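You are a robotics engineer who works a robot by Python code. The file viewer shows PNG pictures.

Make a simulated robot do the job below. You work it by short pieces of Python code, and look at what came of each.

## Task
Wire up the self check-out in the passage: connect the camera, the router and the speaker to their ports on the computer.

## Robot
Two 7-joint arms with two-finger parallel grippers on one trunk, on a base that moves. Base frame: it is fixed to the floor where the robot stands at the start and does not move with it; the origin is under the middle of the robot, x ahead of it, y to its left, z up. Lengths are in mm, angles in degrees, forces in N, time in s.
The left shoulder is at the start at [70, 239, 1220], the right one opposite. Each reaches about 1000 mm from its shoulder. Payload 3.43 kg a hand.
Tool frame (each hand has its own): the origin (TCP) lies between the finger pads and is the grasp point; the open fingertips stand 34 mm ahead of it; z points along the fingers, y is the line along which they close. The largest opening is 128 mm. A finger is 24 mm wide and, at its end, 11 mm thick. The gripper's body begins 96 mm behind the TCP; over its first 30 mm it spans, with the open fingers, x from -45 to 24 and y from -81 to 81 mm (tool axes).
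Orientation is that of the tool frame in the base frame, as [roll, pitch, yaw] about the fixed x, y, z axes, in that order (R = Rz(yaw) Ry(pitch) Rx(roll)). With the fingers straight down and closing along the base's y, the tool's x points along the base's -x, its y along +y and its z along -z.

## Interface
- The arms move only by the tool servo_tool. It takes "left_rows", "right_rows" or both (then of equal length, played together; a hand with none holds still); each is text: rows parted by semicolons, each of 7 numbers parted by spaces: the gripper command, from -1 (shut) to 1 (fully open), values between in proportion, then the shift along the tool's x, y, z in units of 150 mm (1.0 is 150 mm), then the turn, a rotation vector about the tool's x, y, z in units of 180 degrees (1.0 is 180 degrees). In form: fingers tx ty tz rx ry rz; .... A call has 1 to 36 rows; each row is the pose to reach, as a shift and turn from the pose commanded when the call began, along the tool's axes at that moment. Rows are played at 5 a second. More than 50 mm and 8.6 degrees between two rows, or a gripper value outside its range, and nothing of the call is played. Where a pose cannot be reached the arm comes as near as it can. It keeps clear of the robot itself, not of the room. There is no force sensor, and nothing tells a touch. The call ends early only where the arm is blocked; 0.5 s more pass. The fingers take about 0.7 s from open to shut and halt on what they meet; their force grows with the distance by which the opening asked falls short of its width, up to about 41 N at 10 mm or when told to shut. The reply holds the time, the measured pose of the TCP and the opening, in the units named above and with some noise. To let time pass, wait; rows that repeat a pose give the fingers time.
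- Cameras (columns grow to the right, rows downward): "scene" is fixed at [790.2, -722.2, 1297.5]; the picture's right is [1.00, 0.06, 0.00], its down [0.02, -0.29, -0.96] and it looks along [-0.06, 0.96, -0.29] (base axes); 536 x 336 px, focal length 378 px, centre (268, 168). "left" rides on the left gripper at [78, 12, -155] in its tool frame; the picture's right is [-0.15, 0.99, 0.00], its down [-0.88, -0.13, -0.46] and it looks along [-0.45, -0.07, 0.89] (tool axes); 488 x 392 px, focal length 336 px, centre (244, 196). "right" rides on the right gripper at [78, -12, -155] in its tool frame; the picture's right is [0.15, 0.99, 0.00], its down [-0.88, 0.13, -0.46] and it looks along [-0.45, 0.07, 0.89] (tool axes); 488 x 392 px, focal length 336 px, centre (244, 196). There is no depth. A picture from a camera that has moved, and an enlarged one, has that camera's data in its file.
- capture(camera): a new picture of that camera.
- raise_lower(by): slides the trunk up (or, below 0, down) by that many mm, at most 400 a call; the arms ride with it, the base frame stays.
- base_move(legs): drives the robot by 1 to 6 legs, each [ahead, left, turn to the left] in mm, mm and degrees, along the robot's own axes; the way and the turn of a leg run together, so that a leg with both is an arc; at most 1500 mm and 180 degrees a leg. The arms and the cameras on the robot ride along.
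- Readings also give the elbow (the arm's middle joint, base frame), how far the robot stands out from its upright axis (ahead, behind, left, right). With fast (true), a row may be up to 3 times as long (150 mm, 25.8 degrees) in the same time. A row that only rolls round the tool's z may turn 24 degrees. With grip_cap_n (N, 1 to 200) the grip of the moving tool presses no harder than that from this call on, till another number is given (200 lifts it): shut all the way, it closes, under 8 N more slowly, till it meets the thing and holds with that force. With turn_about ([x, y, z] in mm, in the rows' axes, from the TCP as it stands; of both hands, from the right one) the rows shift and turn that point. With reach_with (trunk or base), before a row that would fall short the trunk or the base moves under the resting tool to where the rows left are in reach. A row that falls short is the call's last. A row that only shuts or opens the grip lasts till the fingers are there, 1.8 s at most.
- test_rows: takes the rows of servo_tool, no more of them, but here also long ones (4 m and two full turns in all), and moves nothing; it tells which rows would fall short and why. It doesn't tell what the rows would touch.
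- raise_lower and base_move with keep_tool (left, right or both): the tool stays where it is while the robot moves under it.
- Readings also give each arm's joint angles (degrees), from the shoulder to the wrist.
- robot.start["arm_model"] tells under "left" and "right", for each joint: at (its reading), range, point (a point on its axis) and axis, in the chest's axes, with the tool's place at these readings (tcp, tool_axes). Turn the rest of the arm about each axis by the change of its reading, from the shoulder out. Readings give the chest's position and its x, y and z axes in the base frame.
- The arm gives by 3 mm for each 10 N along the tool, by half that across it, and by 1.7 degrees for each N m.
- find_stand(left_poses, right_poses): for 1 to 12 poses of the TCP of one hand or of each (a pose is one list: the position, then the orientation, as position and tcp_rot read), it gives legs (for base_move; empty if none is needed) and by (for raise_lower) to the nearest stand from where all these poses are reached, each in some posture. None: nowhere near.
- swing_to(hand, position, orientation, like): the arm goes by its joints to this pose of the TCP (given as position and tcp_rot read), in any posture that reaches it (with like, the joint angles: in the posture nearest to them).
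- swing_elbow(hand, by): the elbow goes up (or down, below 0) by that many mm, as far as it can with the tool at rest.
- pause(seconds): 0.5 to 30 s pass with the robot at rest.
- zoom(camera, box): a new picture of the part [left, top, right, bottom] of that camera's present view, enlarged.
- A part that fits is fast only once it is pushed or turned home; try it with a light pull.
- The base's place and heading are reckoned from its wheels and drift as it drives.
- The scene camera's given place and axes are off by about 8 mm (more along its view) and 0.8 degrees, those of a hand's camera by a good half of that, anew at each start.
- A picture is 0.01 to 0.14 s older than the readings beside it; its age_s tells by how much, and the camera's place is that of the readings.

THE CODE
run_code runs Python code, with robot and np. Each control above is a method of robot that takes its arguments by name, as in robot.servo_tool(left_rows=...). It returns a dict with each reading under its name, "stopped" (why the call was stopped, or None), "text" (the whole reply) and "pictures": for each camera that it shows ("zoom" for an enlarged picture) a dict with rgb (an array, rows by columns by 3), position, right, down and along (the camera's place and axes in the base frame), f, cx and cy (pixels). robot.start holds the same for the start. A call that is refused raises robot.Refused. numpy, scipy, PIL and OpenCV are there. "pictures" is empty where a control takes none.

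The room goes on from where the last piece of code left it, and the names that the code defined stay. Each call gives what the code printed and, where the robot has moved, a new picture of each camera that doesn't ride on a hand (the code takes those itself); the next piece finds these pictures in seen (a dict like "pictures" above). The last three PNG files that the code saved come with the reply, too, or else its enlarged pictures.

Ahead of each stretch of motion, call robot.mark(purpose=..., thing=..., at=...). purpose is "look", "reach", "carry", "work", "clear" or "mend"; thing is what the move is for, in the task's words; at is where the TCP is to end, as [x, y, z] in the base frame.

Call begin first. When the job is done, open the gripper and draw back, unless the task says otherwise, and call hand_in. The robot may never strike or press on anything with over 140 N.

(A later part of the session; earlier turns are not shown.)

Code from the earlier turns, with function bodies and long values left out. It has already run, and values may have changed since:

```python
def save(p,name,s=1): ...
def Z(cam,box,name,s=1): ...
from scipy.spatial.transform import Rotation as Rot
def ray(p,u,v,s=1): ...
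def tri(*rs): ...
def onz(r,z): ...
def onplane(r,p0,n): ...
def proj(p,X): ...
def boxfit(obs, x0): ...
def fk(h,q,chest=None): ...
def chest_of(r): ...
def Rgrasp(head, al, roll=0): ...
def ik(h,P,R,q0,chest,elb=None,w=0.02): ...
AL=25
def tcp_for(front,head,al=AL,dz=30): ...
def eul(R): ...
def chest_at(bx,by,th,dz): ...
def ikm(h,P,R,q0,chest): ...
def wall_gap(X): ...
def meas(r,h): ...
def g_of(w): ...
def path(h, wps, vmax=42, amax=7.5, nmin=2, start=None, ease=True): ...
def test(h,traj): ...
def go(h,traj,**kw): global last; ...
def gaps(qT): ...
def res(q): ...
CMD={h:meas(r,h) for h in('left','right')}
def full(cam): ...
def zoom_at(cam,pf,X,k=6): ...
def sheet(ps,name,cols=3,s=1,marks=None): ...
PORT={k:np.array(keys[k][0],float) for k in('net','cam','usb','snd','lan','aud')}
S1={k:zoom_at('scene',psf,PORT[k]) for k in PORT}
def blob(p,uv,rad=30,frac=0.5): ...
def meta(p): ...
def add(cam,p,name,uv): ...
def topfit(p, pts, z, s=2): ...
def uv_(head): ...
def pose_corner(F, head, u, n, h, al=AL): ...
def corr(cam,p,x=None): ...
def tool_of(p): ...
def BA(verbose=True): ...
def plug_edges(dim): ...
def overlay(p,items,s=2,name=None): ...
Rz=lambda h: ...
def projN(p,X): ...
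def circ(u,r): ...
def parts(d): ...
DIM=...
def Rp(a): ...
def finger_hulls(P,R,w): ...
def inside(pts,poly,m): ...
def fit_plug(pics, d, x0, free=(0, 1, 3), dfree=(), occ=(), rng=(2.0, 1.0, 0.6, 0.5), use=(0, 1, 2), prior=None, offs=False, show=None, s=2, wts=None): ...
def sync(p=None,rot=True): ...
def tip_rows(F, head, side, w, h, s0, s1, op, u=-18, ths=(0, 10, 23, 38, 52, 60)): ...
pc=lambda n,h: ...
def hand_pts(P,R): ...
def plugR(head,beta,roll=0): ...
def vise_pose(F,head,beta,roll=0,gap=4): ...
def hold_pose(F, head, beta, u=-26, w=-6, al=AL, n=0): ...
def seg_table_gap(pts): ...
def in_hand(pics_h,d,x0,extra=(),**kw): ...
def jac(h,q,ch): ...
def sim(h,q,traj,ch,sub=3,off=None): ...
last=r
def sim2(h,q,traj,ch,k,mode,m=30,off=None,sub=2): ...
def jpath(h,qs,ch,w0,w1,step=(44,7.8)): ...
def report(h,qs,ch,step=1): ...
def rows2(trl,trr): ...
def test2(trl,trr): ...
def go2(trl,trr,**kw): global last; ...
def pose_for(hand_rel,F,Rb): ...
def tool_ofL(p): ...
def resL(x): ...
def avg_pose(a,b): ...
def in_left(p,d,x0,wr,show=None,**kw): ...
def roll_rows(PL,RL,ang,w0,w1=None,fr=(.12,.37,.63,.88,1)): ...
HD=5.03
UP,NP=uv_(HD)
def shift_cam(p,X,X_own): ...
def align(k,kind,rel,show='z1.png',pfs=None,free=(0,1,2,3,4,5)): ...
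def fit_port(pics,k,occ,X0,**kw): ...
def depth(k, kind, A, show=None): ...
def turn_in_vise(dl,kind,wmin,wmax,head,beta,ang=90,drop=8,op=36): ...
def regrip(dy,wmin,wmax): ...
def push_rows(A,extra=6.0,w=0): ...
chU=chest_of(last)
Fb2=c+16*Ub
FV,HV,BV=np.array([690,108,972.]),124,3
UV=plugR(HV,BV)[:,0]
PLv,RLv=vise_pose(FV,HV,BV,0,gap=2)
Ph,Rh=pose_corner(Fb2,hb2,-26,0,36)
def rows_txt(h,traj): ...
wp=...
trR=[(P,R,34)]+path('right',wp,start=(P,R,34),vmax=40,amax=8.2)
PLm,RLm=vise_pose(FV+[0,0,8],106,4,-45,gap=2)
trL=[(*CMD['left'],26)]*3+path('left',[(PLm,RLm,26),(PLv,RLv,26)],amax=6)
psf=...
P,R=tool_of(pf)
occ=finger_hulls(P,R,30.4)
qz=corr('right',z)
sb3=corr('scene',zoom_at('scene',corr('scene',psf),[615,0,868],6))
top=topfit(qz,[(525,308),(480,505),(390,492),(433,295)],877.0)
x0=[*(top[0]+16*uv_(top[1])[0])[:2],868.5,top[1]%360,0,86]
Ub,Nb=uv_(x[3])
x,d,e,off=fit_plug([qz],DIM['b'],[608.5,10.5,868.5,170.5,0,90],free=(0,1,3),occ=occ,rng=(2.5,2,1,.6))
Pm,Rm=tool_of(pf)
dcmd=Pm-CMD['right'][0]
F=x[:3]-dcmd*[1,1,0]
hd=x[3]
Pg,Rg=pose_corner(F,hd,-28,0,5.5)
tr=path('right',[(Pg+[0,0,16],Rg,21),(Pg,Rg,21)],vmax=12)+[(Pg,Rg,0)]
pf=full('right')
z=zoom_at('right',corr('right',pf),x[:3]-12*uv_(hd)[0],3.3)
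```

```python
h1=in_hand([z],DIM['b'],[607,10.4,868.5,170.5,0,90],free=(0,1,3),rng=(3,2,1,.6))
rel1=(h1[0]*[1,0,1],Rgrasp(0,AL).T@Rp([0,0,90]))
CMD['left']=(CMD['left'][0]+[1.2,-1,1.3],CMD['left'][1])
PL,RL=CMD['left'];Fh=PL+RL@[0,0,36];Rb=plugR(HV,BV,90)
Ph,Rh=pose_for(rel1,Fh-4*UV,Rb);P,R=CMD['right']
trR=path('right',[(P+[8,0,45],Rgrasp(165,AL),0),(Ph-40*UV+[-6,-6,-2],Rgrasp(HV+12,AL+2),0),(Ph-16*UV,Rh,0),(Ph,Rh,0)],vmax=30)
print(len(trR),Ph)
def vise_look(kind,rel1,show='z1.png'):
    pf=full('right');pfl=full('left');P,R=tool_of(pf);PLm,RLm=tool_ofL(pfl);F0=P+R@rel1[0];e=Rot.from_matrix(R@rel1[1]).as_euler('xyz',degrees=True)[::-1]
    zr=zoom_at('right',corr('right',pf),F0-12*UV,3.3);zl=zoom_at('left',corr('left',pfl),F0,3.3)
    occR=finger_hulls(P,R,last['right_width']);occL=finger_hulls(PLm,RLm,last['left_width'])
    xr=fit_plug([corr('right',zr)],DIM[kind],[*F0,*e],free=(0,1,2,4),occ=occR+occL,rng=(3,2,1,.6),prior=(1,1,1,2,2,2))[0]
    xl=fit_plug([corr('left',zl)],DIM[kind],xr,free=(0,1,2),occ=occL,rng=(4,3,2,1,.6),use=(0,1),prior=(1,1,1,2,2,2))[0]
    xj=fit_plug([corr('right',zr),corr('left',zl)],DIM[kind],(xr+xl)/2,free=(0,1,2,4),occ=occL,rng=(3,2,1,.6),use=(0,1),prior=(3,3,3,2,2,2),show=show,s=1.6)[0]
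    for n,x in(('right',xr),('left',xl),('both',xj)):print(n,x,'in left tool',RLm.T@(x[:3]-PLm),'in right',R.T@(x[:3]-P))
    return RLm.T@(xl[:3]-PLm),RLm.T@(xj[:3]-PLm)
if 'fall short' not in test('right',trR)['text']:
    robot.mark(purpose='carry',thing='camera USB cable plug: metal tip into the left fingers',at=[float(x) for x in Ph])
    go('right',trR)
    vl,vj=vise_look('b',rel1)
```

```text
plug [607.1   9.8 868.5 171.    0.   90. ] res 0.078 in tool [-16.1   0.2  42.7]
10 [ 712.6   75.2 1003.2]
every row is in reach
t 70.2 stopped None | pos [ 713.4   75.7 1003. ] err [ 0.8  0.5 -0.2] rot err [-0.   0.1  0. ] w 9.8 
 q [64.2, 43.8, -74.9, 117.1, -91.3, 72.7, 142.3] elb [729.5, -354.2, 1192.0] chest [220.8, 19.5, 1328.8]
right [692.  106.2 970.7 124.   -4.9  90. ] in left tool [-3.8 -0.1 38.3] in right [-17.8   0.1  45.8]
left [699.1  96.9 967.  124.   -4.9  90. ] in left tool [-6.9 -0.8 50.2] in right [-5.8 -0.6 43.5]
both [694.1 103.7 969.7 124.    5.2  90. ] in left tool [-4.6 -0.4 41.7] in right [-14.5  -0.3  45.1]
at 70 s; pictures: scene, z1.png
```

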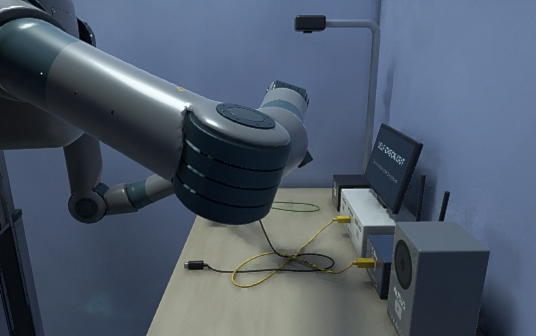

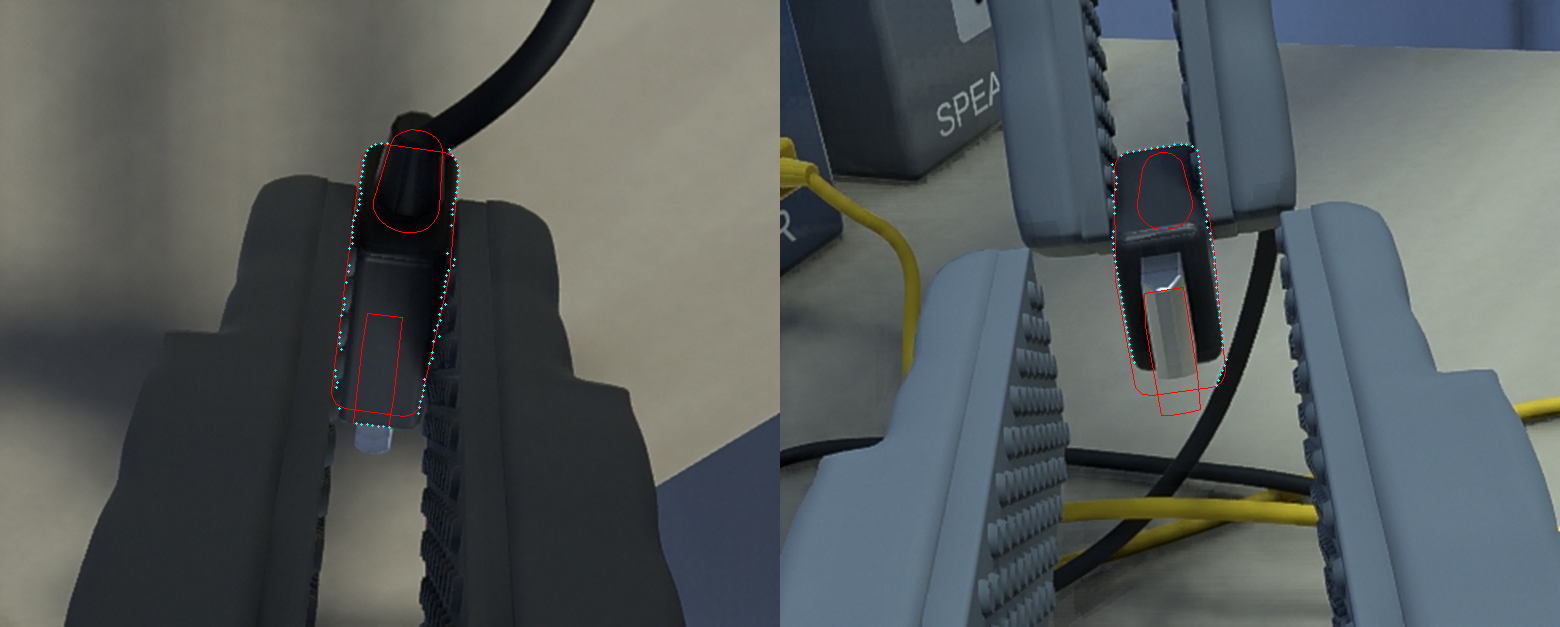

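```python
pf=full('right');pfl=full('left');P,R=tool_of(pf);PLm,RLm=tool_ofL(pfl);F0=P+R@rel1[0]
zr=corr('right',zoom_at('right',corr('right',pf),F0-12*UV,3.3));zl=corr('left',zoom_at('left',corr('left',pfl),F0,3.3))
T,e=tri(ray(zr,373,453,1.6),ray(zl,1164-780,288,1.6));Rb=plugR(HV,BV);Ff=T-Rb@[9.3,0,5.8];print(T,e,'front in left tool',RLm.T@(Ff-PLm),'in right',R.T@(Ff-P))
occL=finger_hulls(PLm,RLm,last['left_width'])
xj=fit_plug([zr,zl],DIM['b'],[*Ff,HV,-BV,90],free=(0,1,2,4),occ=occL,rng=(1,.8,.6),use=(0,1),prior=(1,1,1,2,2,2),show='z1.png',s=1.6)[0]
print(xj,RLm.T@(xj[:3]-PLm),R.T@(xj[:3]-P))
```

```text
[689.4 109.6 979.3] [0.1 0.1] front in left tool [-1.2  0.1 42.9] in right [-14.8   0.3  41.5]
[694.5 102.8 973.4 124.   -3.3  90. ] [-0.9 -0.2 42.4] [-15.4  -0.1  41.4]
at 70 s; pictures: z1.png
```

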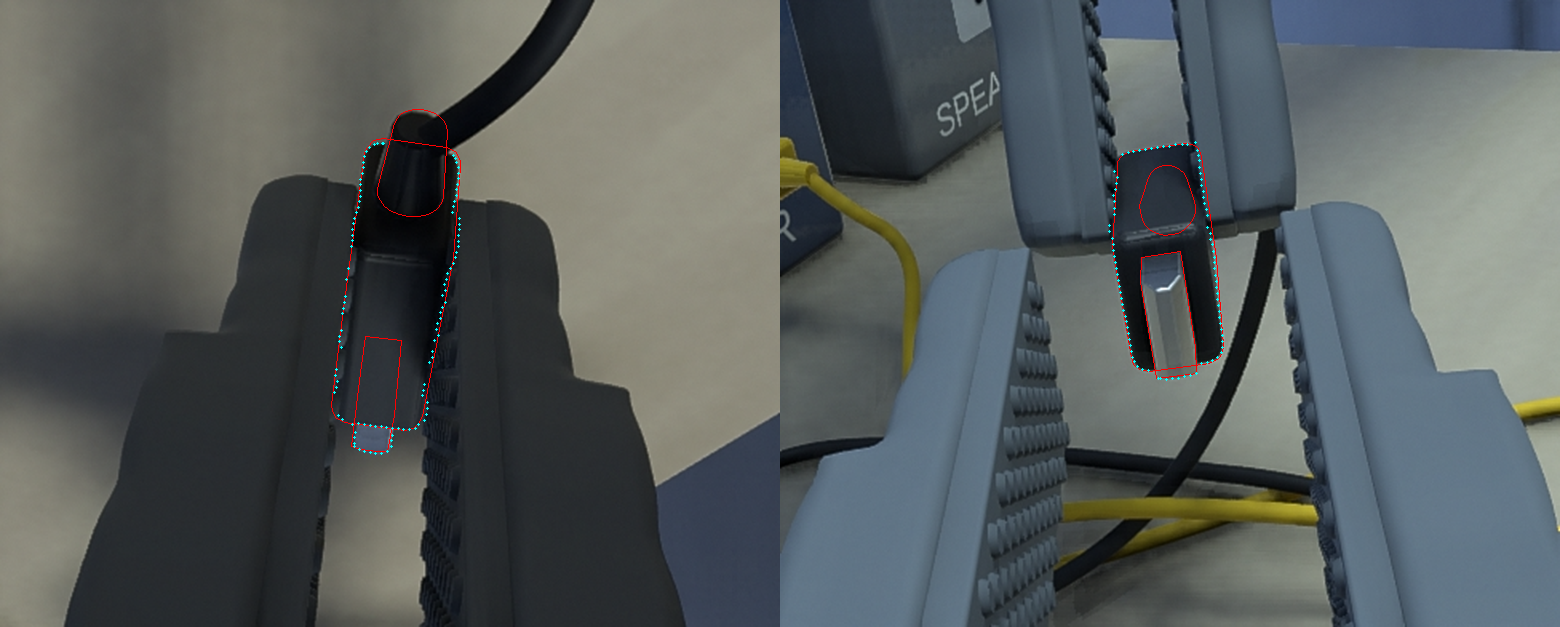

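```python
def turn_in_vise2(dR_left,kind,wmin,wmax,head,beta,ang=90,drop=8,fwd=0,op=38,gapz=35.3):
    PL,RL=CMD['left'];P,R=CMD['right'];dv=RL@np.array(dR_left)
    robot.mark(purpose='carry',thing='plug: metal tip into the left fingers',at=[float(x) for x in P+dv])
    go2([(PL,RL,22),(PL,RL,15),(PL,RL,11),(PL,RL,0)],[(P+dv*a,R,0) for a in(.5,.9,1,1)])
    assert wmin<last['left_width']<wmax
    P,R=CMD['right'];Rb=plugR(head,beta);dv=Rb@[fwd,0,-drop]
    trL=[(PL,RL,0)]+roll_rows(PL,RL,ang,0);trR=[(P,R,op)]+[(P+dv*a,R,op) for a in(.1,.35,.65,.9,1)]
    assert test2(trL,trR)
    robot.mark(purpose='work',thing='plug: quarter turn to match the port',at=[float(x) for x in PL])
    go2(trL,trR)
    pf=full('right');pfl=full('left');PLm,RLm=tool_ofL(pfl);P,R=tool_of(pf);Fh=PLm+RLm@[0,0,gapz]
    zr=corr('right',zoom_at('right',corr('right',pf),Fh-12*Rb[:,0],3.3));zl=corr('left',zoom_at('left',corr('left',pfl),Fh,3.3))
    occ=finger_hulls(PLm,RLm,last['left_width'])+finger_hulls(P,R,op)
    x=fit_plug([zr],DIM[kind],[*Fh,head,-beta,0],free=(0,1,2,3,4),occ=occ[2:],rng=(3,2,1,.6),use=(0,2),prior=(1,1,1,1,1,1))[0]
    fit_plug([zr,zl],DIM[kind],x,free=(3,),occ=occ,rng=(.3,),use=(0,2),prior=(1,1,1,.01,1,1),show='z1.png',s=1.6)
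    print(x,'in right',R.T@(x[:3]-P),'in left',RLm.T@(x[:3]-PLm));return R.T@(x[:3]-P)
hr=turn_in_vise2([0.9,0.2,-7.2],'b',2,5.5,HV,BV,fwd=1)
```

```text
t 71.5 stopped None chest [220.8, 19.3, 1328.8]
left [671.2 136.8 975.7] err [ 0.1 -0.   0.5] rot [-0.   0.1  0. ] w 3.3 q [  -4.   -2.   -5.  114. -102.   72.  -67.] elb [219. 259. 899.]
right [ 708.5   79.6 1005.2] err [ 0.  -1.5  0.7] rot [ 0.1 -0.1  0. ] w 9.8 q [ 64.  43. -75. 118. -92.  73. 144.] elb [ 729. -347. 1193.]
every row is in reach
t 73.6 stopped None chest [220.5, 19.9, 1327.9]
left [670.9 138.6 974.6] err [-0.2  1.8 -0.6] rot [-0.1 -0.1  0.2] w 3.3 q [  -3.    4.  -11.  114. -100.   65. -156.] elb [210. 295. 899.]
right [707.4  81.  996.6] err [-0.3 -1.2  0. ] rot [ 0.1 -0.   0.1] w 37.9 q [ 64.  43. -75. 117. -93.  72. 143.] elb [ 730. -346. 1188.]
[688.8 109.5 972.9 124.2  -2.8   0. ] in right [-19.4   0.1  36.7] in left [ 0.5  1.6 34.9]
at 74 s; pictures: scene, z1.png
```

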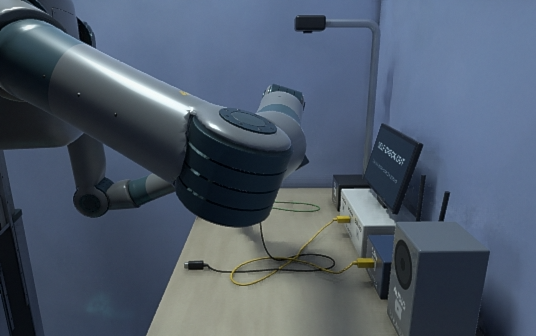

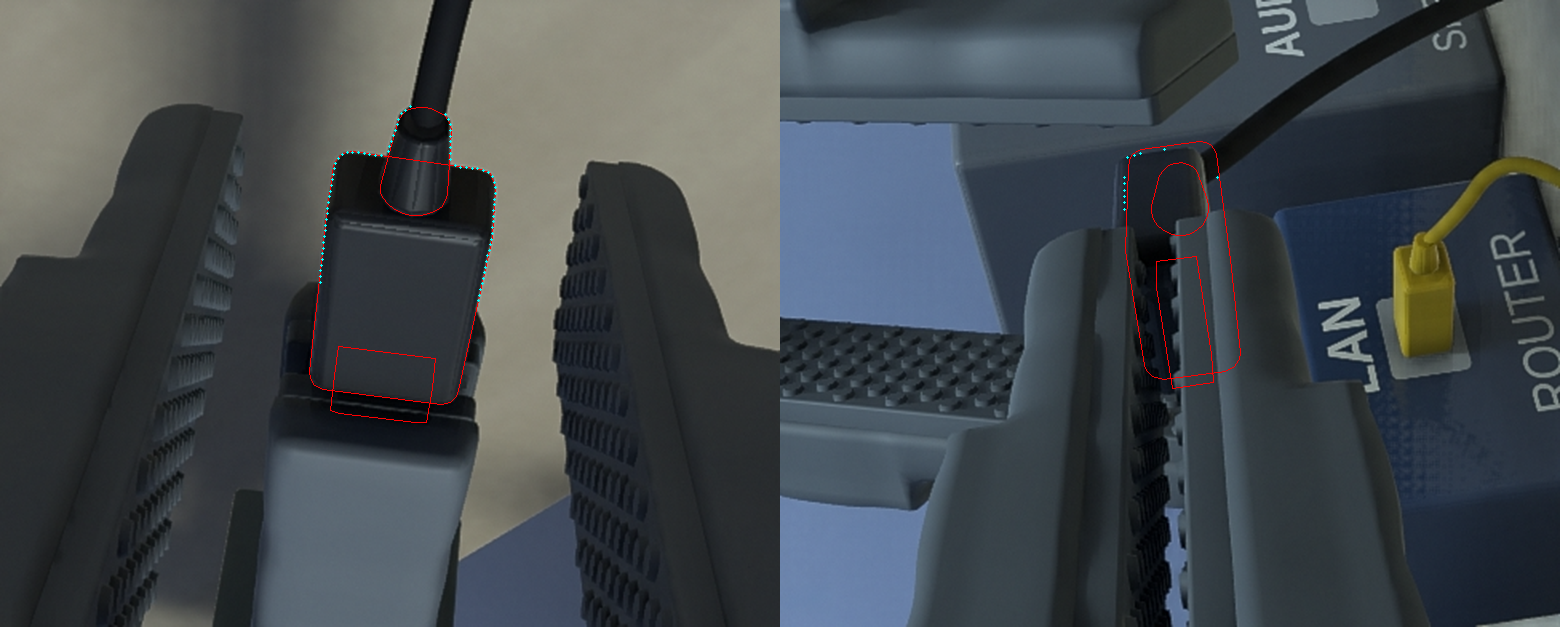

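```python
regrip(0.1,15,19)
rel=(np.array([-18.4,0,34.6]),Rgrasp(0,AL).T@Rp([0,0,0]))
def carry_from_vise2(k,rel,vias,gap=17.3):
    Pp,Rp_=pose_for(rel,PORT[k]-gap*UP,plugR(HD,0));P,R=CMD['right'];PL,RL=CMD['left']
    wp=[(P-22*UV+[0,0,2],Rz(5)@R,0)]+[(*pose_for(rel,F_,plugR(h_,b_)),0) for F_,h_,b_ in vias]+[(Pp,Rp_,0)]
    trR=[(P,R,0)]+path('right',wp,amax=8.3);trL=[(PL,RL,24)]
    print(len(trR));report('right',sim2('right',np.array(last['right_joint angles']),trR,chest_of(last),2,'lim',20),chest_of(last),6)
    return trL,trR
trL,trR=carry_from_vise2('cam',rel,[([740,55,968],185,-2),([790,70,965],255,-10),([845,150,950],320,-8),(PORT['cam']-42*UP+[0,-14,12],HD-12,-2)])
if test2(trL,trR):
    robot.mark(purpose='carry',thing='camera USB cable plug to the computer CAMERA port',at=[float(x) for x in trR[-1][0]])
    go2(trL,trR)
    A=align('cam','b',rel)
    zs=robot.zoom(camera='scene',box=[170,190,390,320])['pictures']['zoom'];save(zs,'z2.png',2.5)
```

```text
t 74.5 stopped None | pos [707.2  81.4 996.7] err [-0.4 -0.8  0.1] rot err [0.1 0.1 0.2] w 16.7 
 q [63.5, 42.8, -75.4, 117.1, -92.6, 72.1, 143.2] elb [729.7, -344.2, 1183.5] chest [220.5, 20.0, 1327.9]
33
0 [ 64.  43. -75. 116. -92.  72. 143.] tcp [708.  82. 997.] elb [ 730. -345. 1186.] wall 380.0 [869. 537.] oh 381.0 tab 327.0
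6 [ 69.  36. -78.  98. -82.  90.  94.] tcp [758.  58. 994.] elb [ 754. -294. 1206.] wall 388.0 [820. 505.] oh 364.0 tab 346.0
12 [ 75.  27. -84.  91. -87. 101.  50.] tcp [782.  66. 993.] elb [ 773. -223. 1229.] wall 362.0 [751. 429.] oh 327.0 tab 356.0
18 [ 80.  20. -92.  92. -97. 100.  10.] tcp [799. 100. 994.] elb [ 780. -174. 1257.] wall 282.0 [702. 370.] oh 272.0 tab 362.0
24 [  83.   14.  -99.   91. -106.   93.  -32.] tcp [818. 152. 982.] elb [ 779. -127. 1274.] wall 233.0 [655. 324.] oh 247.0 tab 349.0
30 [  83.    7. -107.   83. -119.   76.  -74.] tcp [860. 240. 938.] elb [ 766.  -74. 1266.] wall 204.0 [601. 281.] oh 263.0 tab 295.0
every row is in reach
t 82.8 stopped None chest [220.9, 21.7, 1330.0]
left [669.1 136.8 976.4] err [-2.  -0.   1.2] rot [-0.1  0.   0.2] w 24.3 q [  -3.    4.  -11.  114. -100.   65. -156.] elb [210. 296. 904.]
right [877.7 246.1 926.7] err [ 0.1 -0.2 -2. ] rot [-0.2 -0.2 -0. ] w 16.8 q [  82.    8. -108.   82. -122.   72.  -81.] elb [ 768.  -78. 1264.]
port [926.2 252.5 904.5] vs stored [ 0.2  1.9 -0.6] [48, 48] 0.075 | plug ypr [ 4.5  0.9 -0. ] res 0.045 in tool [-17.8  -0.1  35.3]
tip - port (u,n,z) [-8.84, -0.77, -1.21]  front - port [-18.14, -0.68, -1.06]  tool-cmd [-0.4  1.3 -0.9]
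at 83 s; pictures: scene, z1.png, z2.png
```

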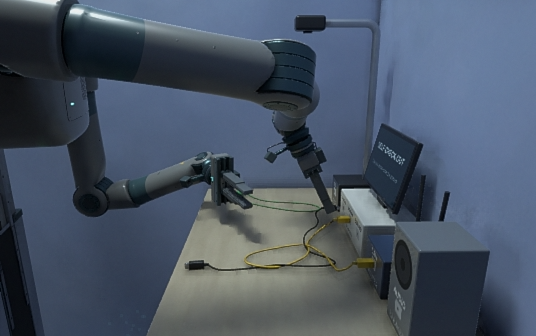

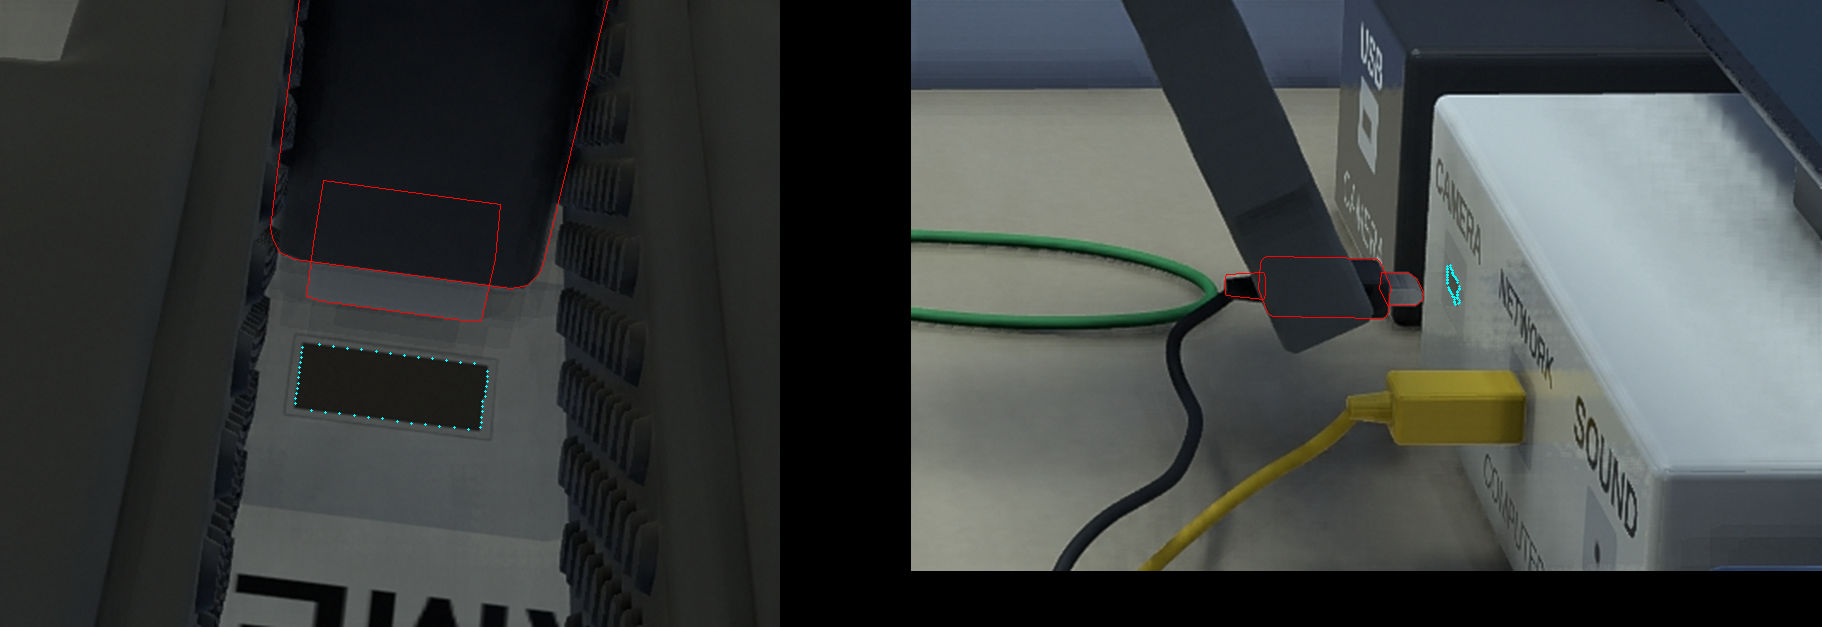

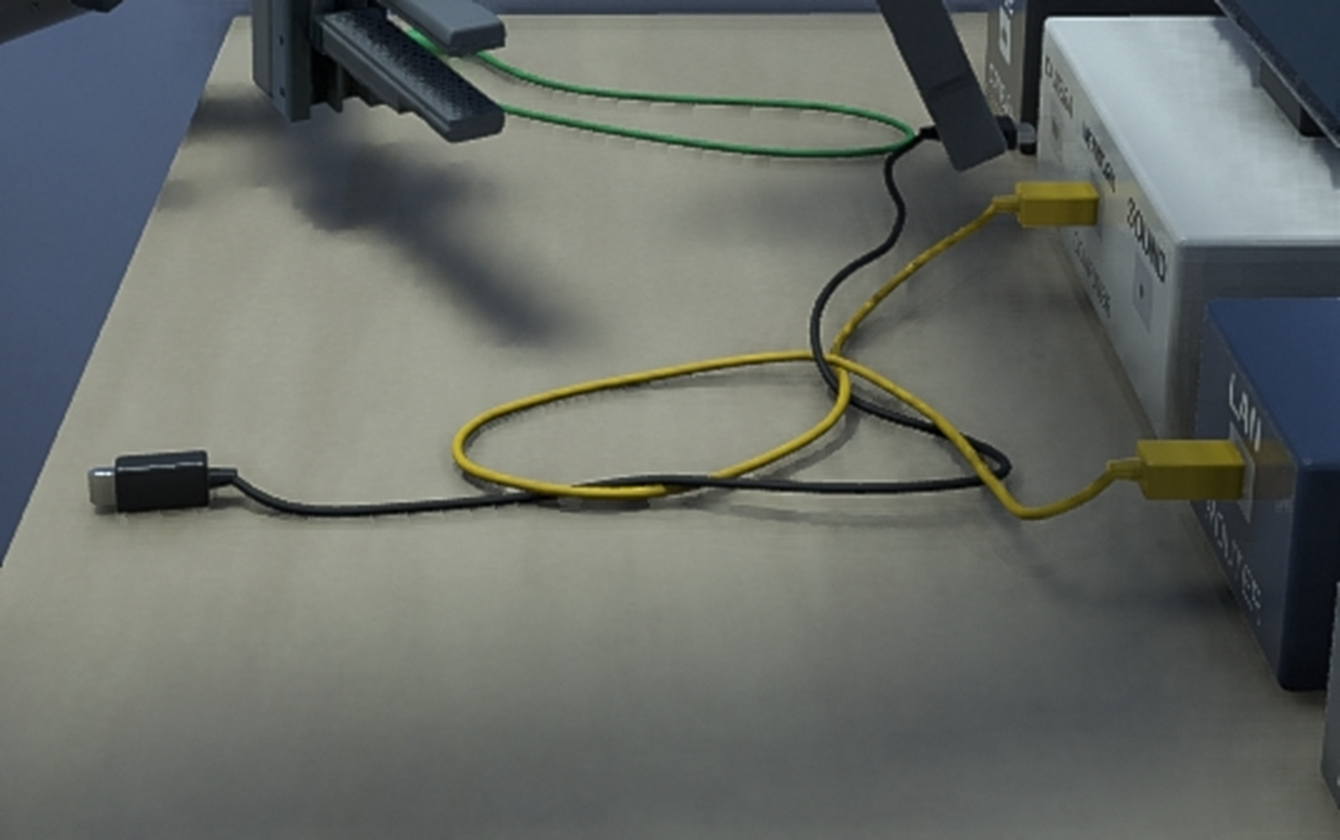

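```python
A['tip']=A['tip']-[0,0,0.15]
tr=push_rows(A,5.0)
robot.mark(purpose='work',thing='camera USB cable plug into the computer CAMERA port',at=[float(x) for x in tr[-1][0]])
go('right',tr)
g1=depth('cam','b',A,'z1.png')
pf=full('right');save(zoom_at('right',corr('right',pf),PORT['cam']-12*UP,4),'z2.png',2)
```

```text
t 84.7 stopped None | pos [895.6 249.  928.6] err [-5.  -0.1 -1.5] rot err [-0.   0.5 -0.2] w 16.8 
 q [82.2, 7.3, -107.8, 77.9, -120.1, 70.3, -85.2] elb [765.9, -76.5, 1263.0] chest [218.7, 21.3, 1329.7]
front - face -0.71 dz 1.46 tool-cmd [-3.3  1.2 -1.2] [-5.   0.3 -1.5]
at 85 s; pictures: scene, z1.png, z2.png
```

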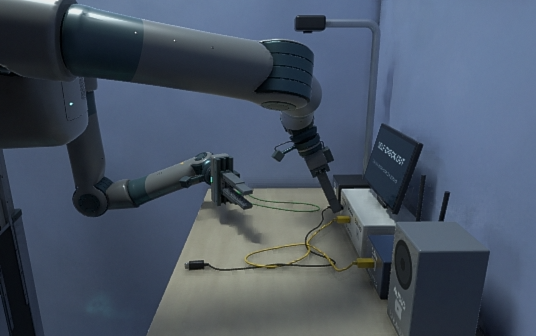

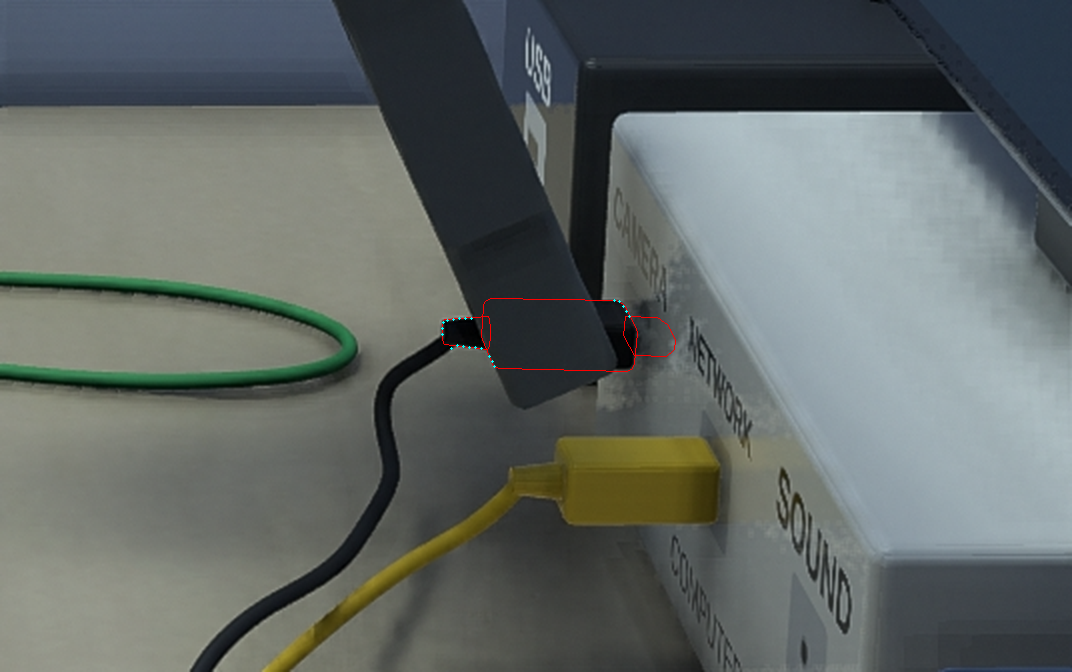

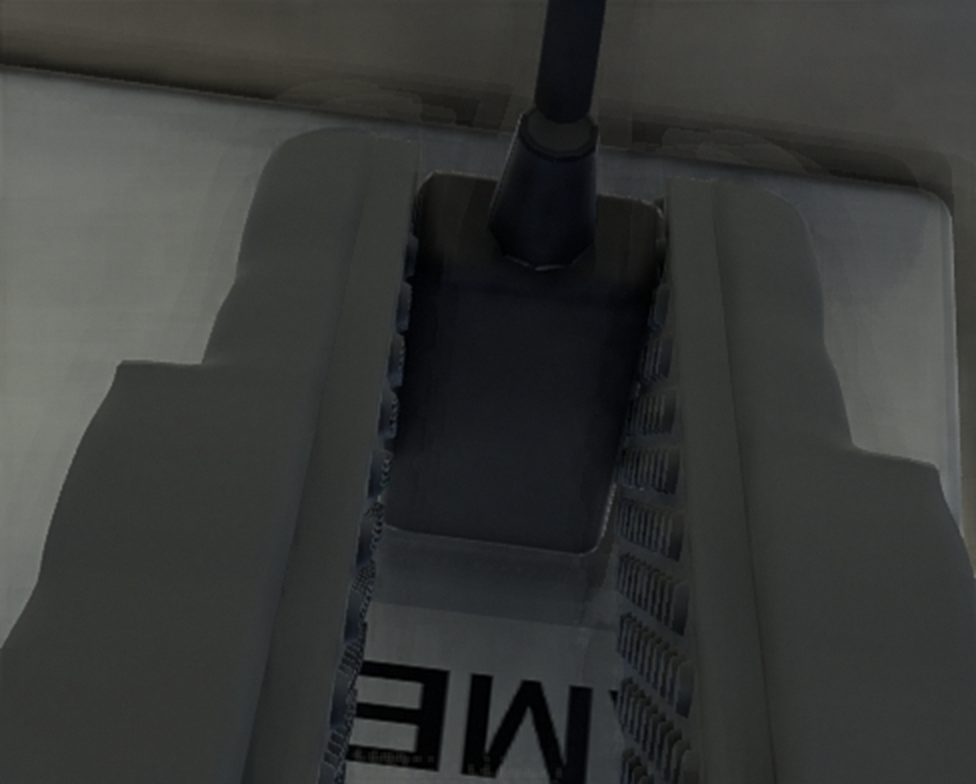

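```python
XS={k:fit_port([corr('scene',S1[k])],k,[],PORT[k],rng=(2,1,.6))[0] for k in PORT}
def seat(k,kind,show=None,held=True):
    psf=full('scene');zs=zoom_at('scene',corr('scene',psf),PORT[k]-22*UP,6);occ=[]
    if held: occ=finger_hulls(*tool_of(full('right')),last['right_width'])
    face=XS[k]+np.array([u*UP+n*NP+[0,0,z] for u in(0,20) for n in(-1,1) for z in(-30,30)])
    x=fit_plug([corr('scene',zs)],DIM[kind],[*XS[k],HD,0,0],free=(0,2),occ=occ+[face],rng=(2.5,1.5,1,.6),use=(0,2),show=show)[0]
    print(k,'front - face %.2f, dz %.2f'%((x[:3]-XS[k])@UP,x[2]-XS[k][2]));return (x[:3]-XS[k])@UP
seat('lan','y',held=False);seat('net','y',held=False);s0=seat('cam','b')
P,R=CMD['right'];go('right',[(P+UP*1.5,R,0)]);s1=seat('cam','b')
if s1-s0<0.6:
    P,R=CMD['right'];tr=[(P-UP*d,R,0) for d in(4,8.0)]
    robot.mark(purpose='work',thing='camera USB cable plug: light pull to check the fit',at=[float(x) for x in tr[-1][0]])
    go('right',tr);seat('cam','b','z1.png')
psf=full('scene');sb4=corr('scene',zoom_at('scene',corr('scene',psf),[595,-10,868],6));save(sb4,'z2.png',2)
```

```text
lan front - face -0.16, dz 0.43
net front - face 0.09, dz 0.04
cam front - face -0.97, dz 0.43
t 85.1 stopped None | pos [895.6 249.  928.7] err [-6.5 -0.3 -1.4] rot err [-0.2  0.7 -0.1] w 16.8 
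 q [82.2, 7.3, -107.8, 77.9, -120.0, 70.2, -85.3] elb [765.9, -76.5, 1263.0] chest [218.5, 21.3, 1329.6]
cam front - face 0.03, dz 0.44
at 85 s; pictures: scene, z2.png
```

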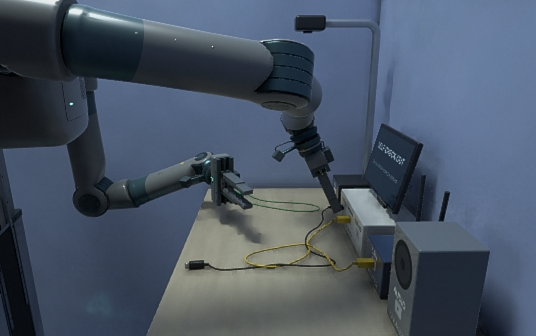

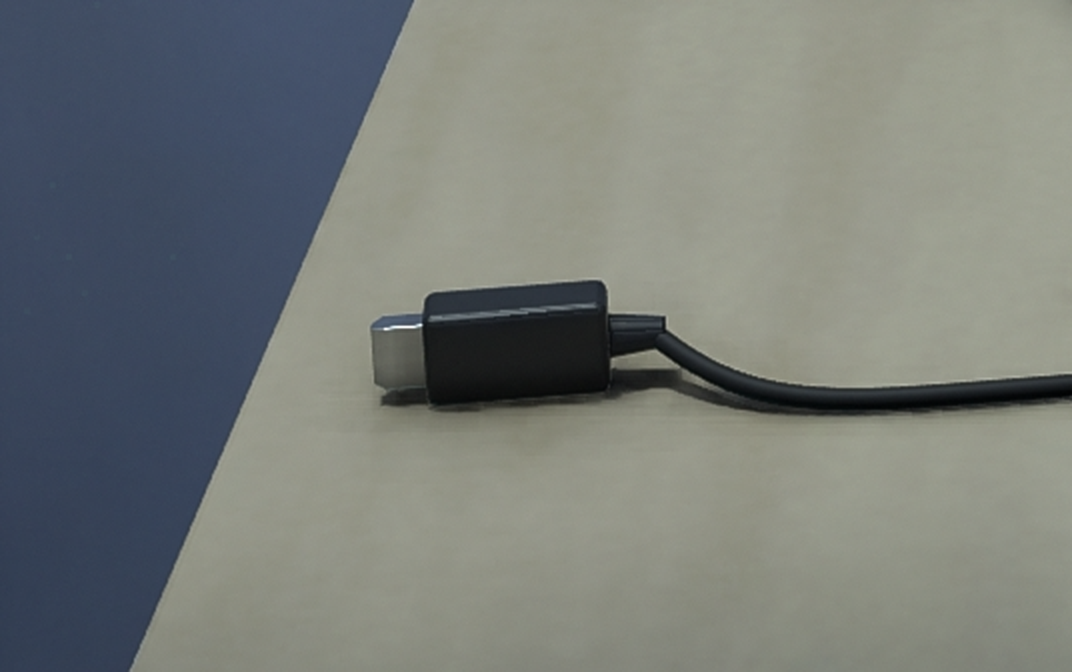

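```python
P,R=CMD['right'];tr=[(P-UP*d,R,0) for d in(4,7.8)]
robot.mark(purpose='work',thing='camera USB cable plug: light pull to check the fit',at=[float(x) for x in tr[-1][0]])
go('right',tr);seat('cam','b')
x,d,e,off=fit_plug([sb4],DIM['b'],[*onz(ray(sb4,424,350,2),868.3)[:2],868.3,190,0,90],free=(0,1,3),rng=(2,1.5,1,.6),show='z1.png');print(x,e);xb1=x
```

```text
t 86.0 stopped None | pos [895.4 248.8 928.4] err [ 1.1  0.2 -1.7] rot err [ 0.1  0.  -0.1] w 16.8 
 q [82.3, 7.6, -107.9, 79.1, -121.0, 70.4, -84.1] elb [766.5, -80.7, 1263.6] chest [221.9, 22.7, 1329.4]
cam front - face 0.07, dz 0.15
[577.1 -16.9 868.3 194.1   0.   90. ] 0.11040046073075367
at 86 s; pictures: scene, z1.png
```

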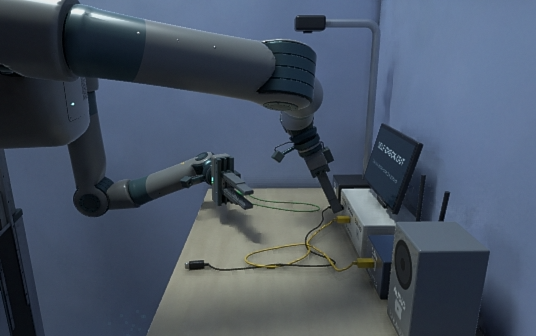

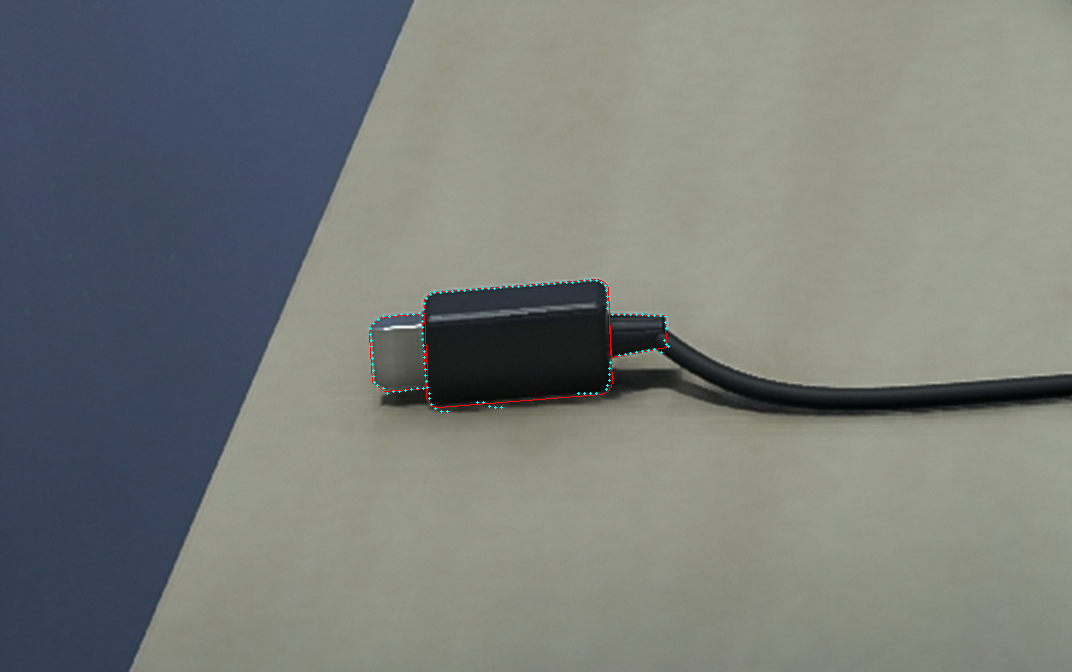

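```python
P,R=CMD['right'];P=P+UP*1.2;PL,RL=CMD['left'];RL0=RL@Rot.from_euler('z',-90,degrees=True).as_matrix()
PLv,RLv=PL.copy(),RL0.copy()
Fb=xb1[:3]+[0,1.5,0];hb=194
Ph,Rh=pose_corner(Fb,hb,-27,0,27)
wp=[(P-R[:,2]*45+[0,0,8],Rgrasp(HD-8,AL-3),36),(np.array([825,120,1005.]),Rgrasp(-50,12),36),(np.array([750,0,1000.]),Rgrasp(-100,14),36),(np.array([660,-20,970.]),Rgrasp(-145,21),34),(Ph,Rh,32)]
trR=[(P,R,36)]+path('right',wp,start=(P,R,36),vmax=42,amax=8.2)
trL=[(PL,RL,24)]*2+path('left',[(PL+UV*25,RL0,24)],amax=8)
print(len(trR),len(trL));report('right',sim2('right',np.array(last['right_joint angles']),trR,chU,2,'lim',20),chU,6);report('left',sim2('left',np.array(last['left_joint angles']),trL,chU,8,'lim',20),chU,6)
if test2(trL,trR):
    robot.mark(purpose='reach',thing='camera USB cable plug (second end)',at=[float(x) for x in Ph])
    go2(trL,trR)
    pf=full('right');z=zoom_at('right',corr('right',pf),Fb-14*uv_(hb)[0],3.3);qz=corr('right',z)
    P,R=tool_of(pf);occ=finger_hulls(P,R,32)
    x,d,e,off=fit_plug([qz],DIM['b'],[*Fb,hb,0,90],free=(0,1,3),occ=occ,rng=(4,3,2,1,.6),show='z1.png');print(x,e,P-CMD['right'][0])
    seat('cam','b','z2.png',held=False)
```

```text
25 16
0 [  82.    7. -108.   78. -121.   70.  -85.] tcp [895. 249. 930.] elb [ 769.  -76. 1261.] wall 208.0 [603. 290.] oh 273.0 tab 285.0
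6 [  86.   14. -100.   90. -107.   88.  -52.] tcp [ 845.  179. 1001.] elb [ 783. -122. 1293.] wall 234.0 [651. 319.] oh 229.0 tab 369.0
12 [ 83.  30. -96. 108. -99.  96.  -4.] tcp [ 784.   38. 1003.] elb [ 782. -244. 1280.] wall 347.0 [772. 437.] oh 314.0 tab 374.0
18 [ 79.  37. -95. 117. -90.  96.  46.] tcp [700. -16. 987.] elb [ 769. -293. 1255.] wall 402.0 [820. 484.] oh 376.0 tab 352.0
24 [ 68.  39. -95. 121. -90.  84.  85.] tcp [607.  -8. 922.] elb [ 745. -315. 1192.] wall 429.0 [840. 506.] oh 450.0 tab 277.0
0 [  -3.    4.  -11.  114. -100.   65. -156.] tcp [671. 137. 975.] elb [214. 299. 900.] wall 242.0 [181. 176.] oh 383.0 tab 117.0
6 [  -3.    4.   -9.  114. -100.   67. -126.] tcp [666. 144. 976.] elb [211. 293. 900.] wall 230.0 [187. 168.] oh 382.0 tab 118.0
12 [ -4.   2.  -5. 115. -99.  71. -82.] tcp [660. 154. 976.] elb [209. 281. 900.] wall 212.0 [199. 157.] oh 371.0 tab 120.0
18 [ -4.   1.  -4. 115. -99.  72. -67.] tcp [657. 158. 976.] elb [208. 277. 899.] wall 208.0 [203. 154.] oh 358.0 tab 121.0
every row is in reach
t 92.2 stopped None chest [219.7, 20.2, 1328.2]
left [657.1 157.5 977.4] err [-0.  -0.   0.9] rot [-0.3  0.   0.2] w 24.3 q [  -5.    1.   -4.  116. -100.   72.  -67.] elb [206. 270. 900.]
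right [606.1  -8.3 920.2] err [-0.6 -0.2 -2. ] rot [ 0.2 -0.1  0. ] w 32.2 q [ 67.  39. -94. 121. -90.  85.  86.] elb [ 743. -316. 1187.]
[574.6 -14.3 868.3 193.2   0.   90. ] 0.048608973662138656 [-0.2 -0.5 -1.1]
cam front - face 0.32, dz -0.05
at 92 s; pictures: scene, z1.png, z2.png
```

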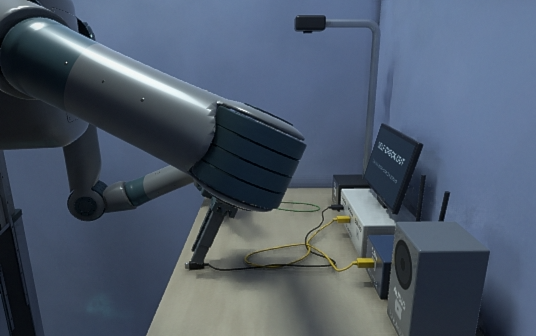

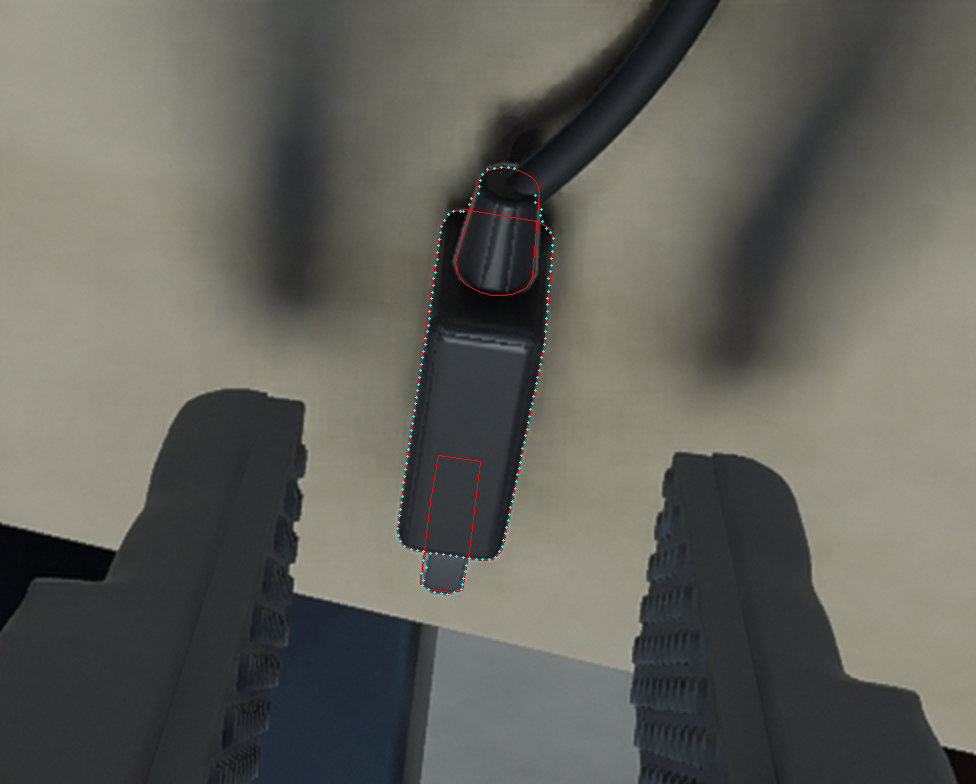

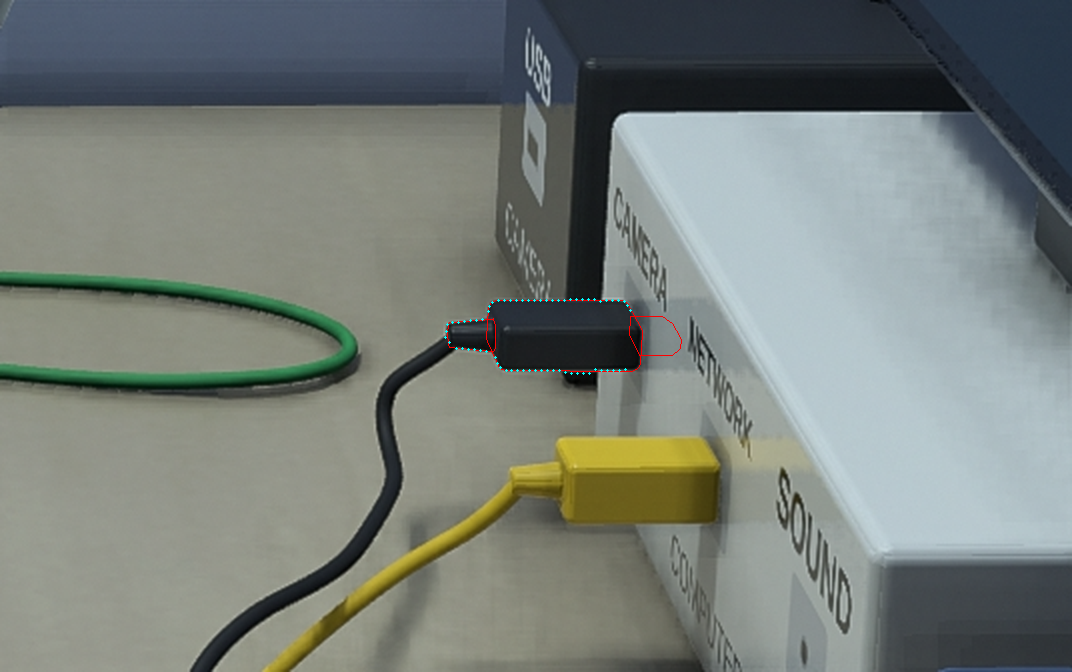

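```python
F=x[:3]+[0.3,0.4,0];hd=x[3]
Pg,Rg=pose_corner(F,hd,-28,0,6.3)
tr=path('right',[(Pg,Rg,22)],vmax=12,nmin=3)+[(Pg,Rg,0)]
robot.mark(purpose='reach',thing='camera USB cable plug (second end)',at=[float(v) for v in Pg])
go('right',tr);assert 8.5<last['right_width']<11.5
pf=full('right');z=zoom_at('right',corr('right',pf),x[:3]-12*uv_(hd)[0],3.3)
h1=in_hand([z],DIM['b'],x,free=(0,1,3),rng=(2,1.5,1,.6))
rel1=(np.array([-15.6,0,41.6]),Rgrasp(0,AL).T@Rp([0,0,90]))
Fh=PLv+RLv@[0,0,35.3]+[0,0,-0.5];Rb=plugR(HV,BV,90)
Ph,Rh=pose_for(rel1,Fh-2*UV,Rb);P,R=CMD['right']
trR=path('right',[(P+[14,0,48],Rgrasp(180,AL),0),(Ph-45*UV+[-20,-14,-4],Rgrasp(HV+16,AL+2),0),(Ph-16*UV,Rh,0),(Ph,Rh,0)],vmax=32,amax=8)
trL=[(*CMD['left'],24)]*5+path('left',[(PLv,RLv,24)],vmax=10)
if test2(trL,trR):
    robot.mark(purpose='carry',thing='camera USB cable plug: metal tip into the left fingers',at=[float(x) for x in Ph])
    go2(trL,trR)
    pf=full('right');pfl=full('left');P,R=tool_of(pf);PLm,RLm=tool_ofL(pfl);F0=P+R@rel1[0]
    zr=corr('right',zoom_at('right',corr('right',pf),F0-12*UV,3.3));zl=corr('left',zoom_at('left',corr('left',pfl),F0,3.3))
    occL=finger_hulls(PLm,RLm,last['left_width'])
    xj=fit_plug([zr,zl],DIM['b'],[*F0,HV,-BV,90],free=(0,1,2,4),occ=occL,rng=(1.5,1,.8,.6),use=(0,1),prior=(1,1,1,1,1,1),show='z1.png',s=1.6)[0]
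    print(xj,RLm.T@(xj[:3]-PLm),R.T@(xj[:3]-P))
    zs=robot.zoom(camera='scene',box=[170,190,390,320])['pictures']['zoom'];save(zs,'z2.png',2.5)
```

```text
t 93.8 stopped None | pos [605.7  -7.8 900.7] err [ 0.1 -1.1 -0.8] rot err [ 0.1 -0.2 -0. ] w 9.8 
 q [65.2, 38.6, -95.1, 119.5, -92.5, 83.3, 85.6] elb [738.3, -316.2, 1176.5] chest [219.7, 20.2, 1328.2]
plug [576.8 -14.1 868.3 193.1   0.   90. ] res 0.094 in tool [-14.3  -0.   40.5]
every row is in reach
t 96.7 stopped None chest [219.6, 21.5, 1329.7]
left [671.8 136.8 974. ] err [ 0.7 -0.  -1.2] rot [-0.2  0.1  0.1] w 24.3 q [  -4.   -1.   -6.  114. -102.   71.  -67.] elb [218. 259. 902.]
right [ 710.2   79.3 1001.7] err [-0.3  1.  -0.4] rot [ 0.3 -0.  -0.1] w 9.8 q [ 71.  44. -84. 117. -90.  66. 143.] elb [ 742. -348. 1222.]
[692.9 106.3 973.7 124.   -3.   90. ] [ 1.4 -0.2 37.9] [-14.2  -0.5  40.4]
at 97 s; pictures: scene, z1.png, z2.png
```

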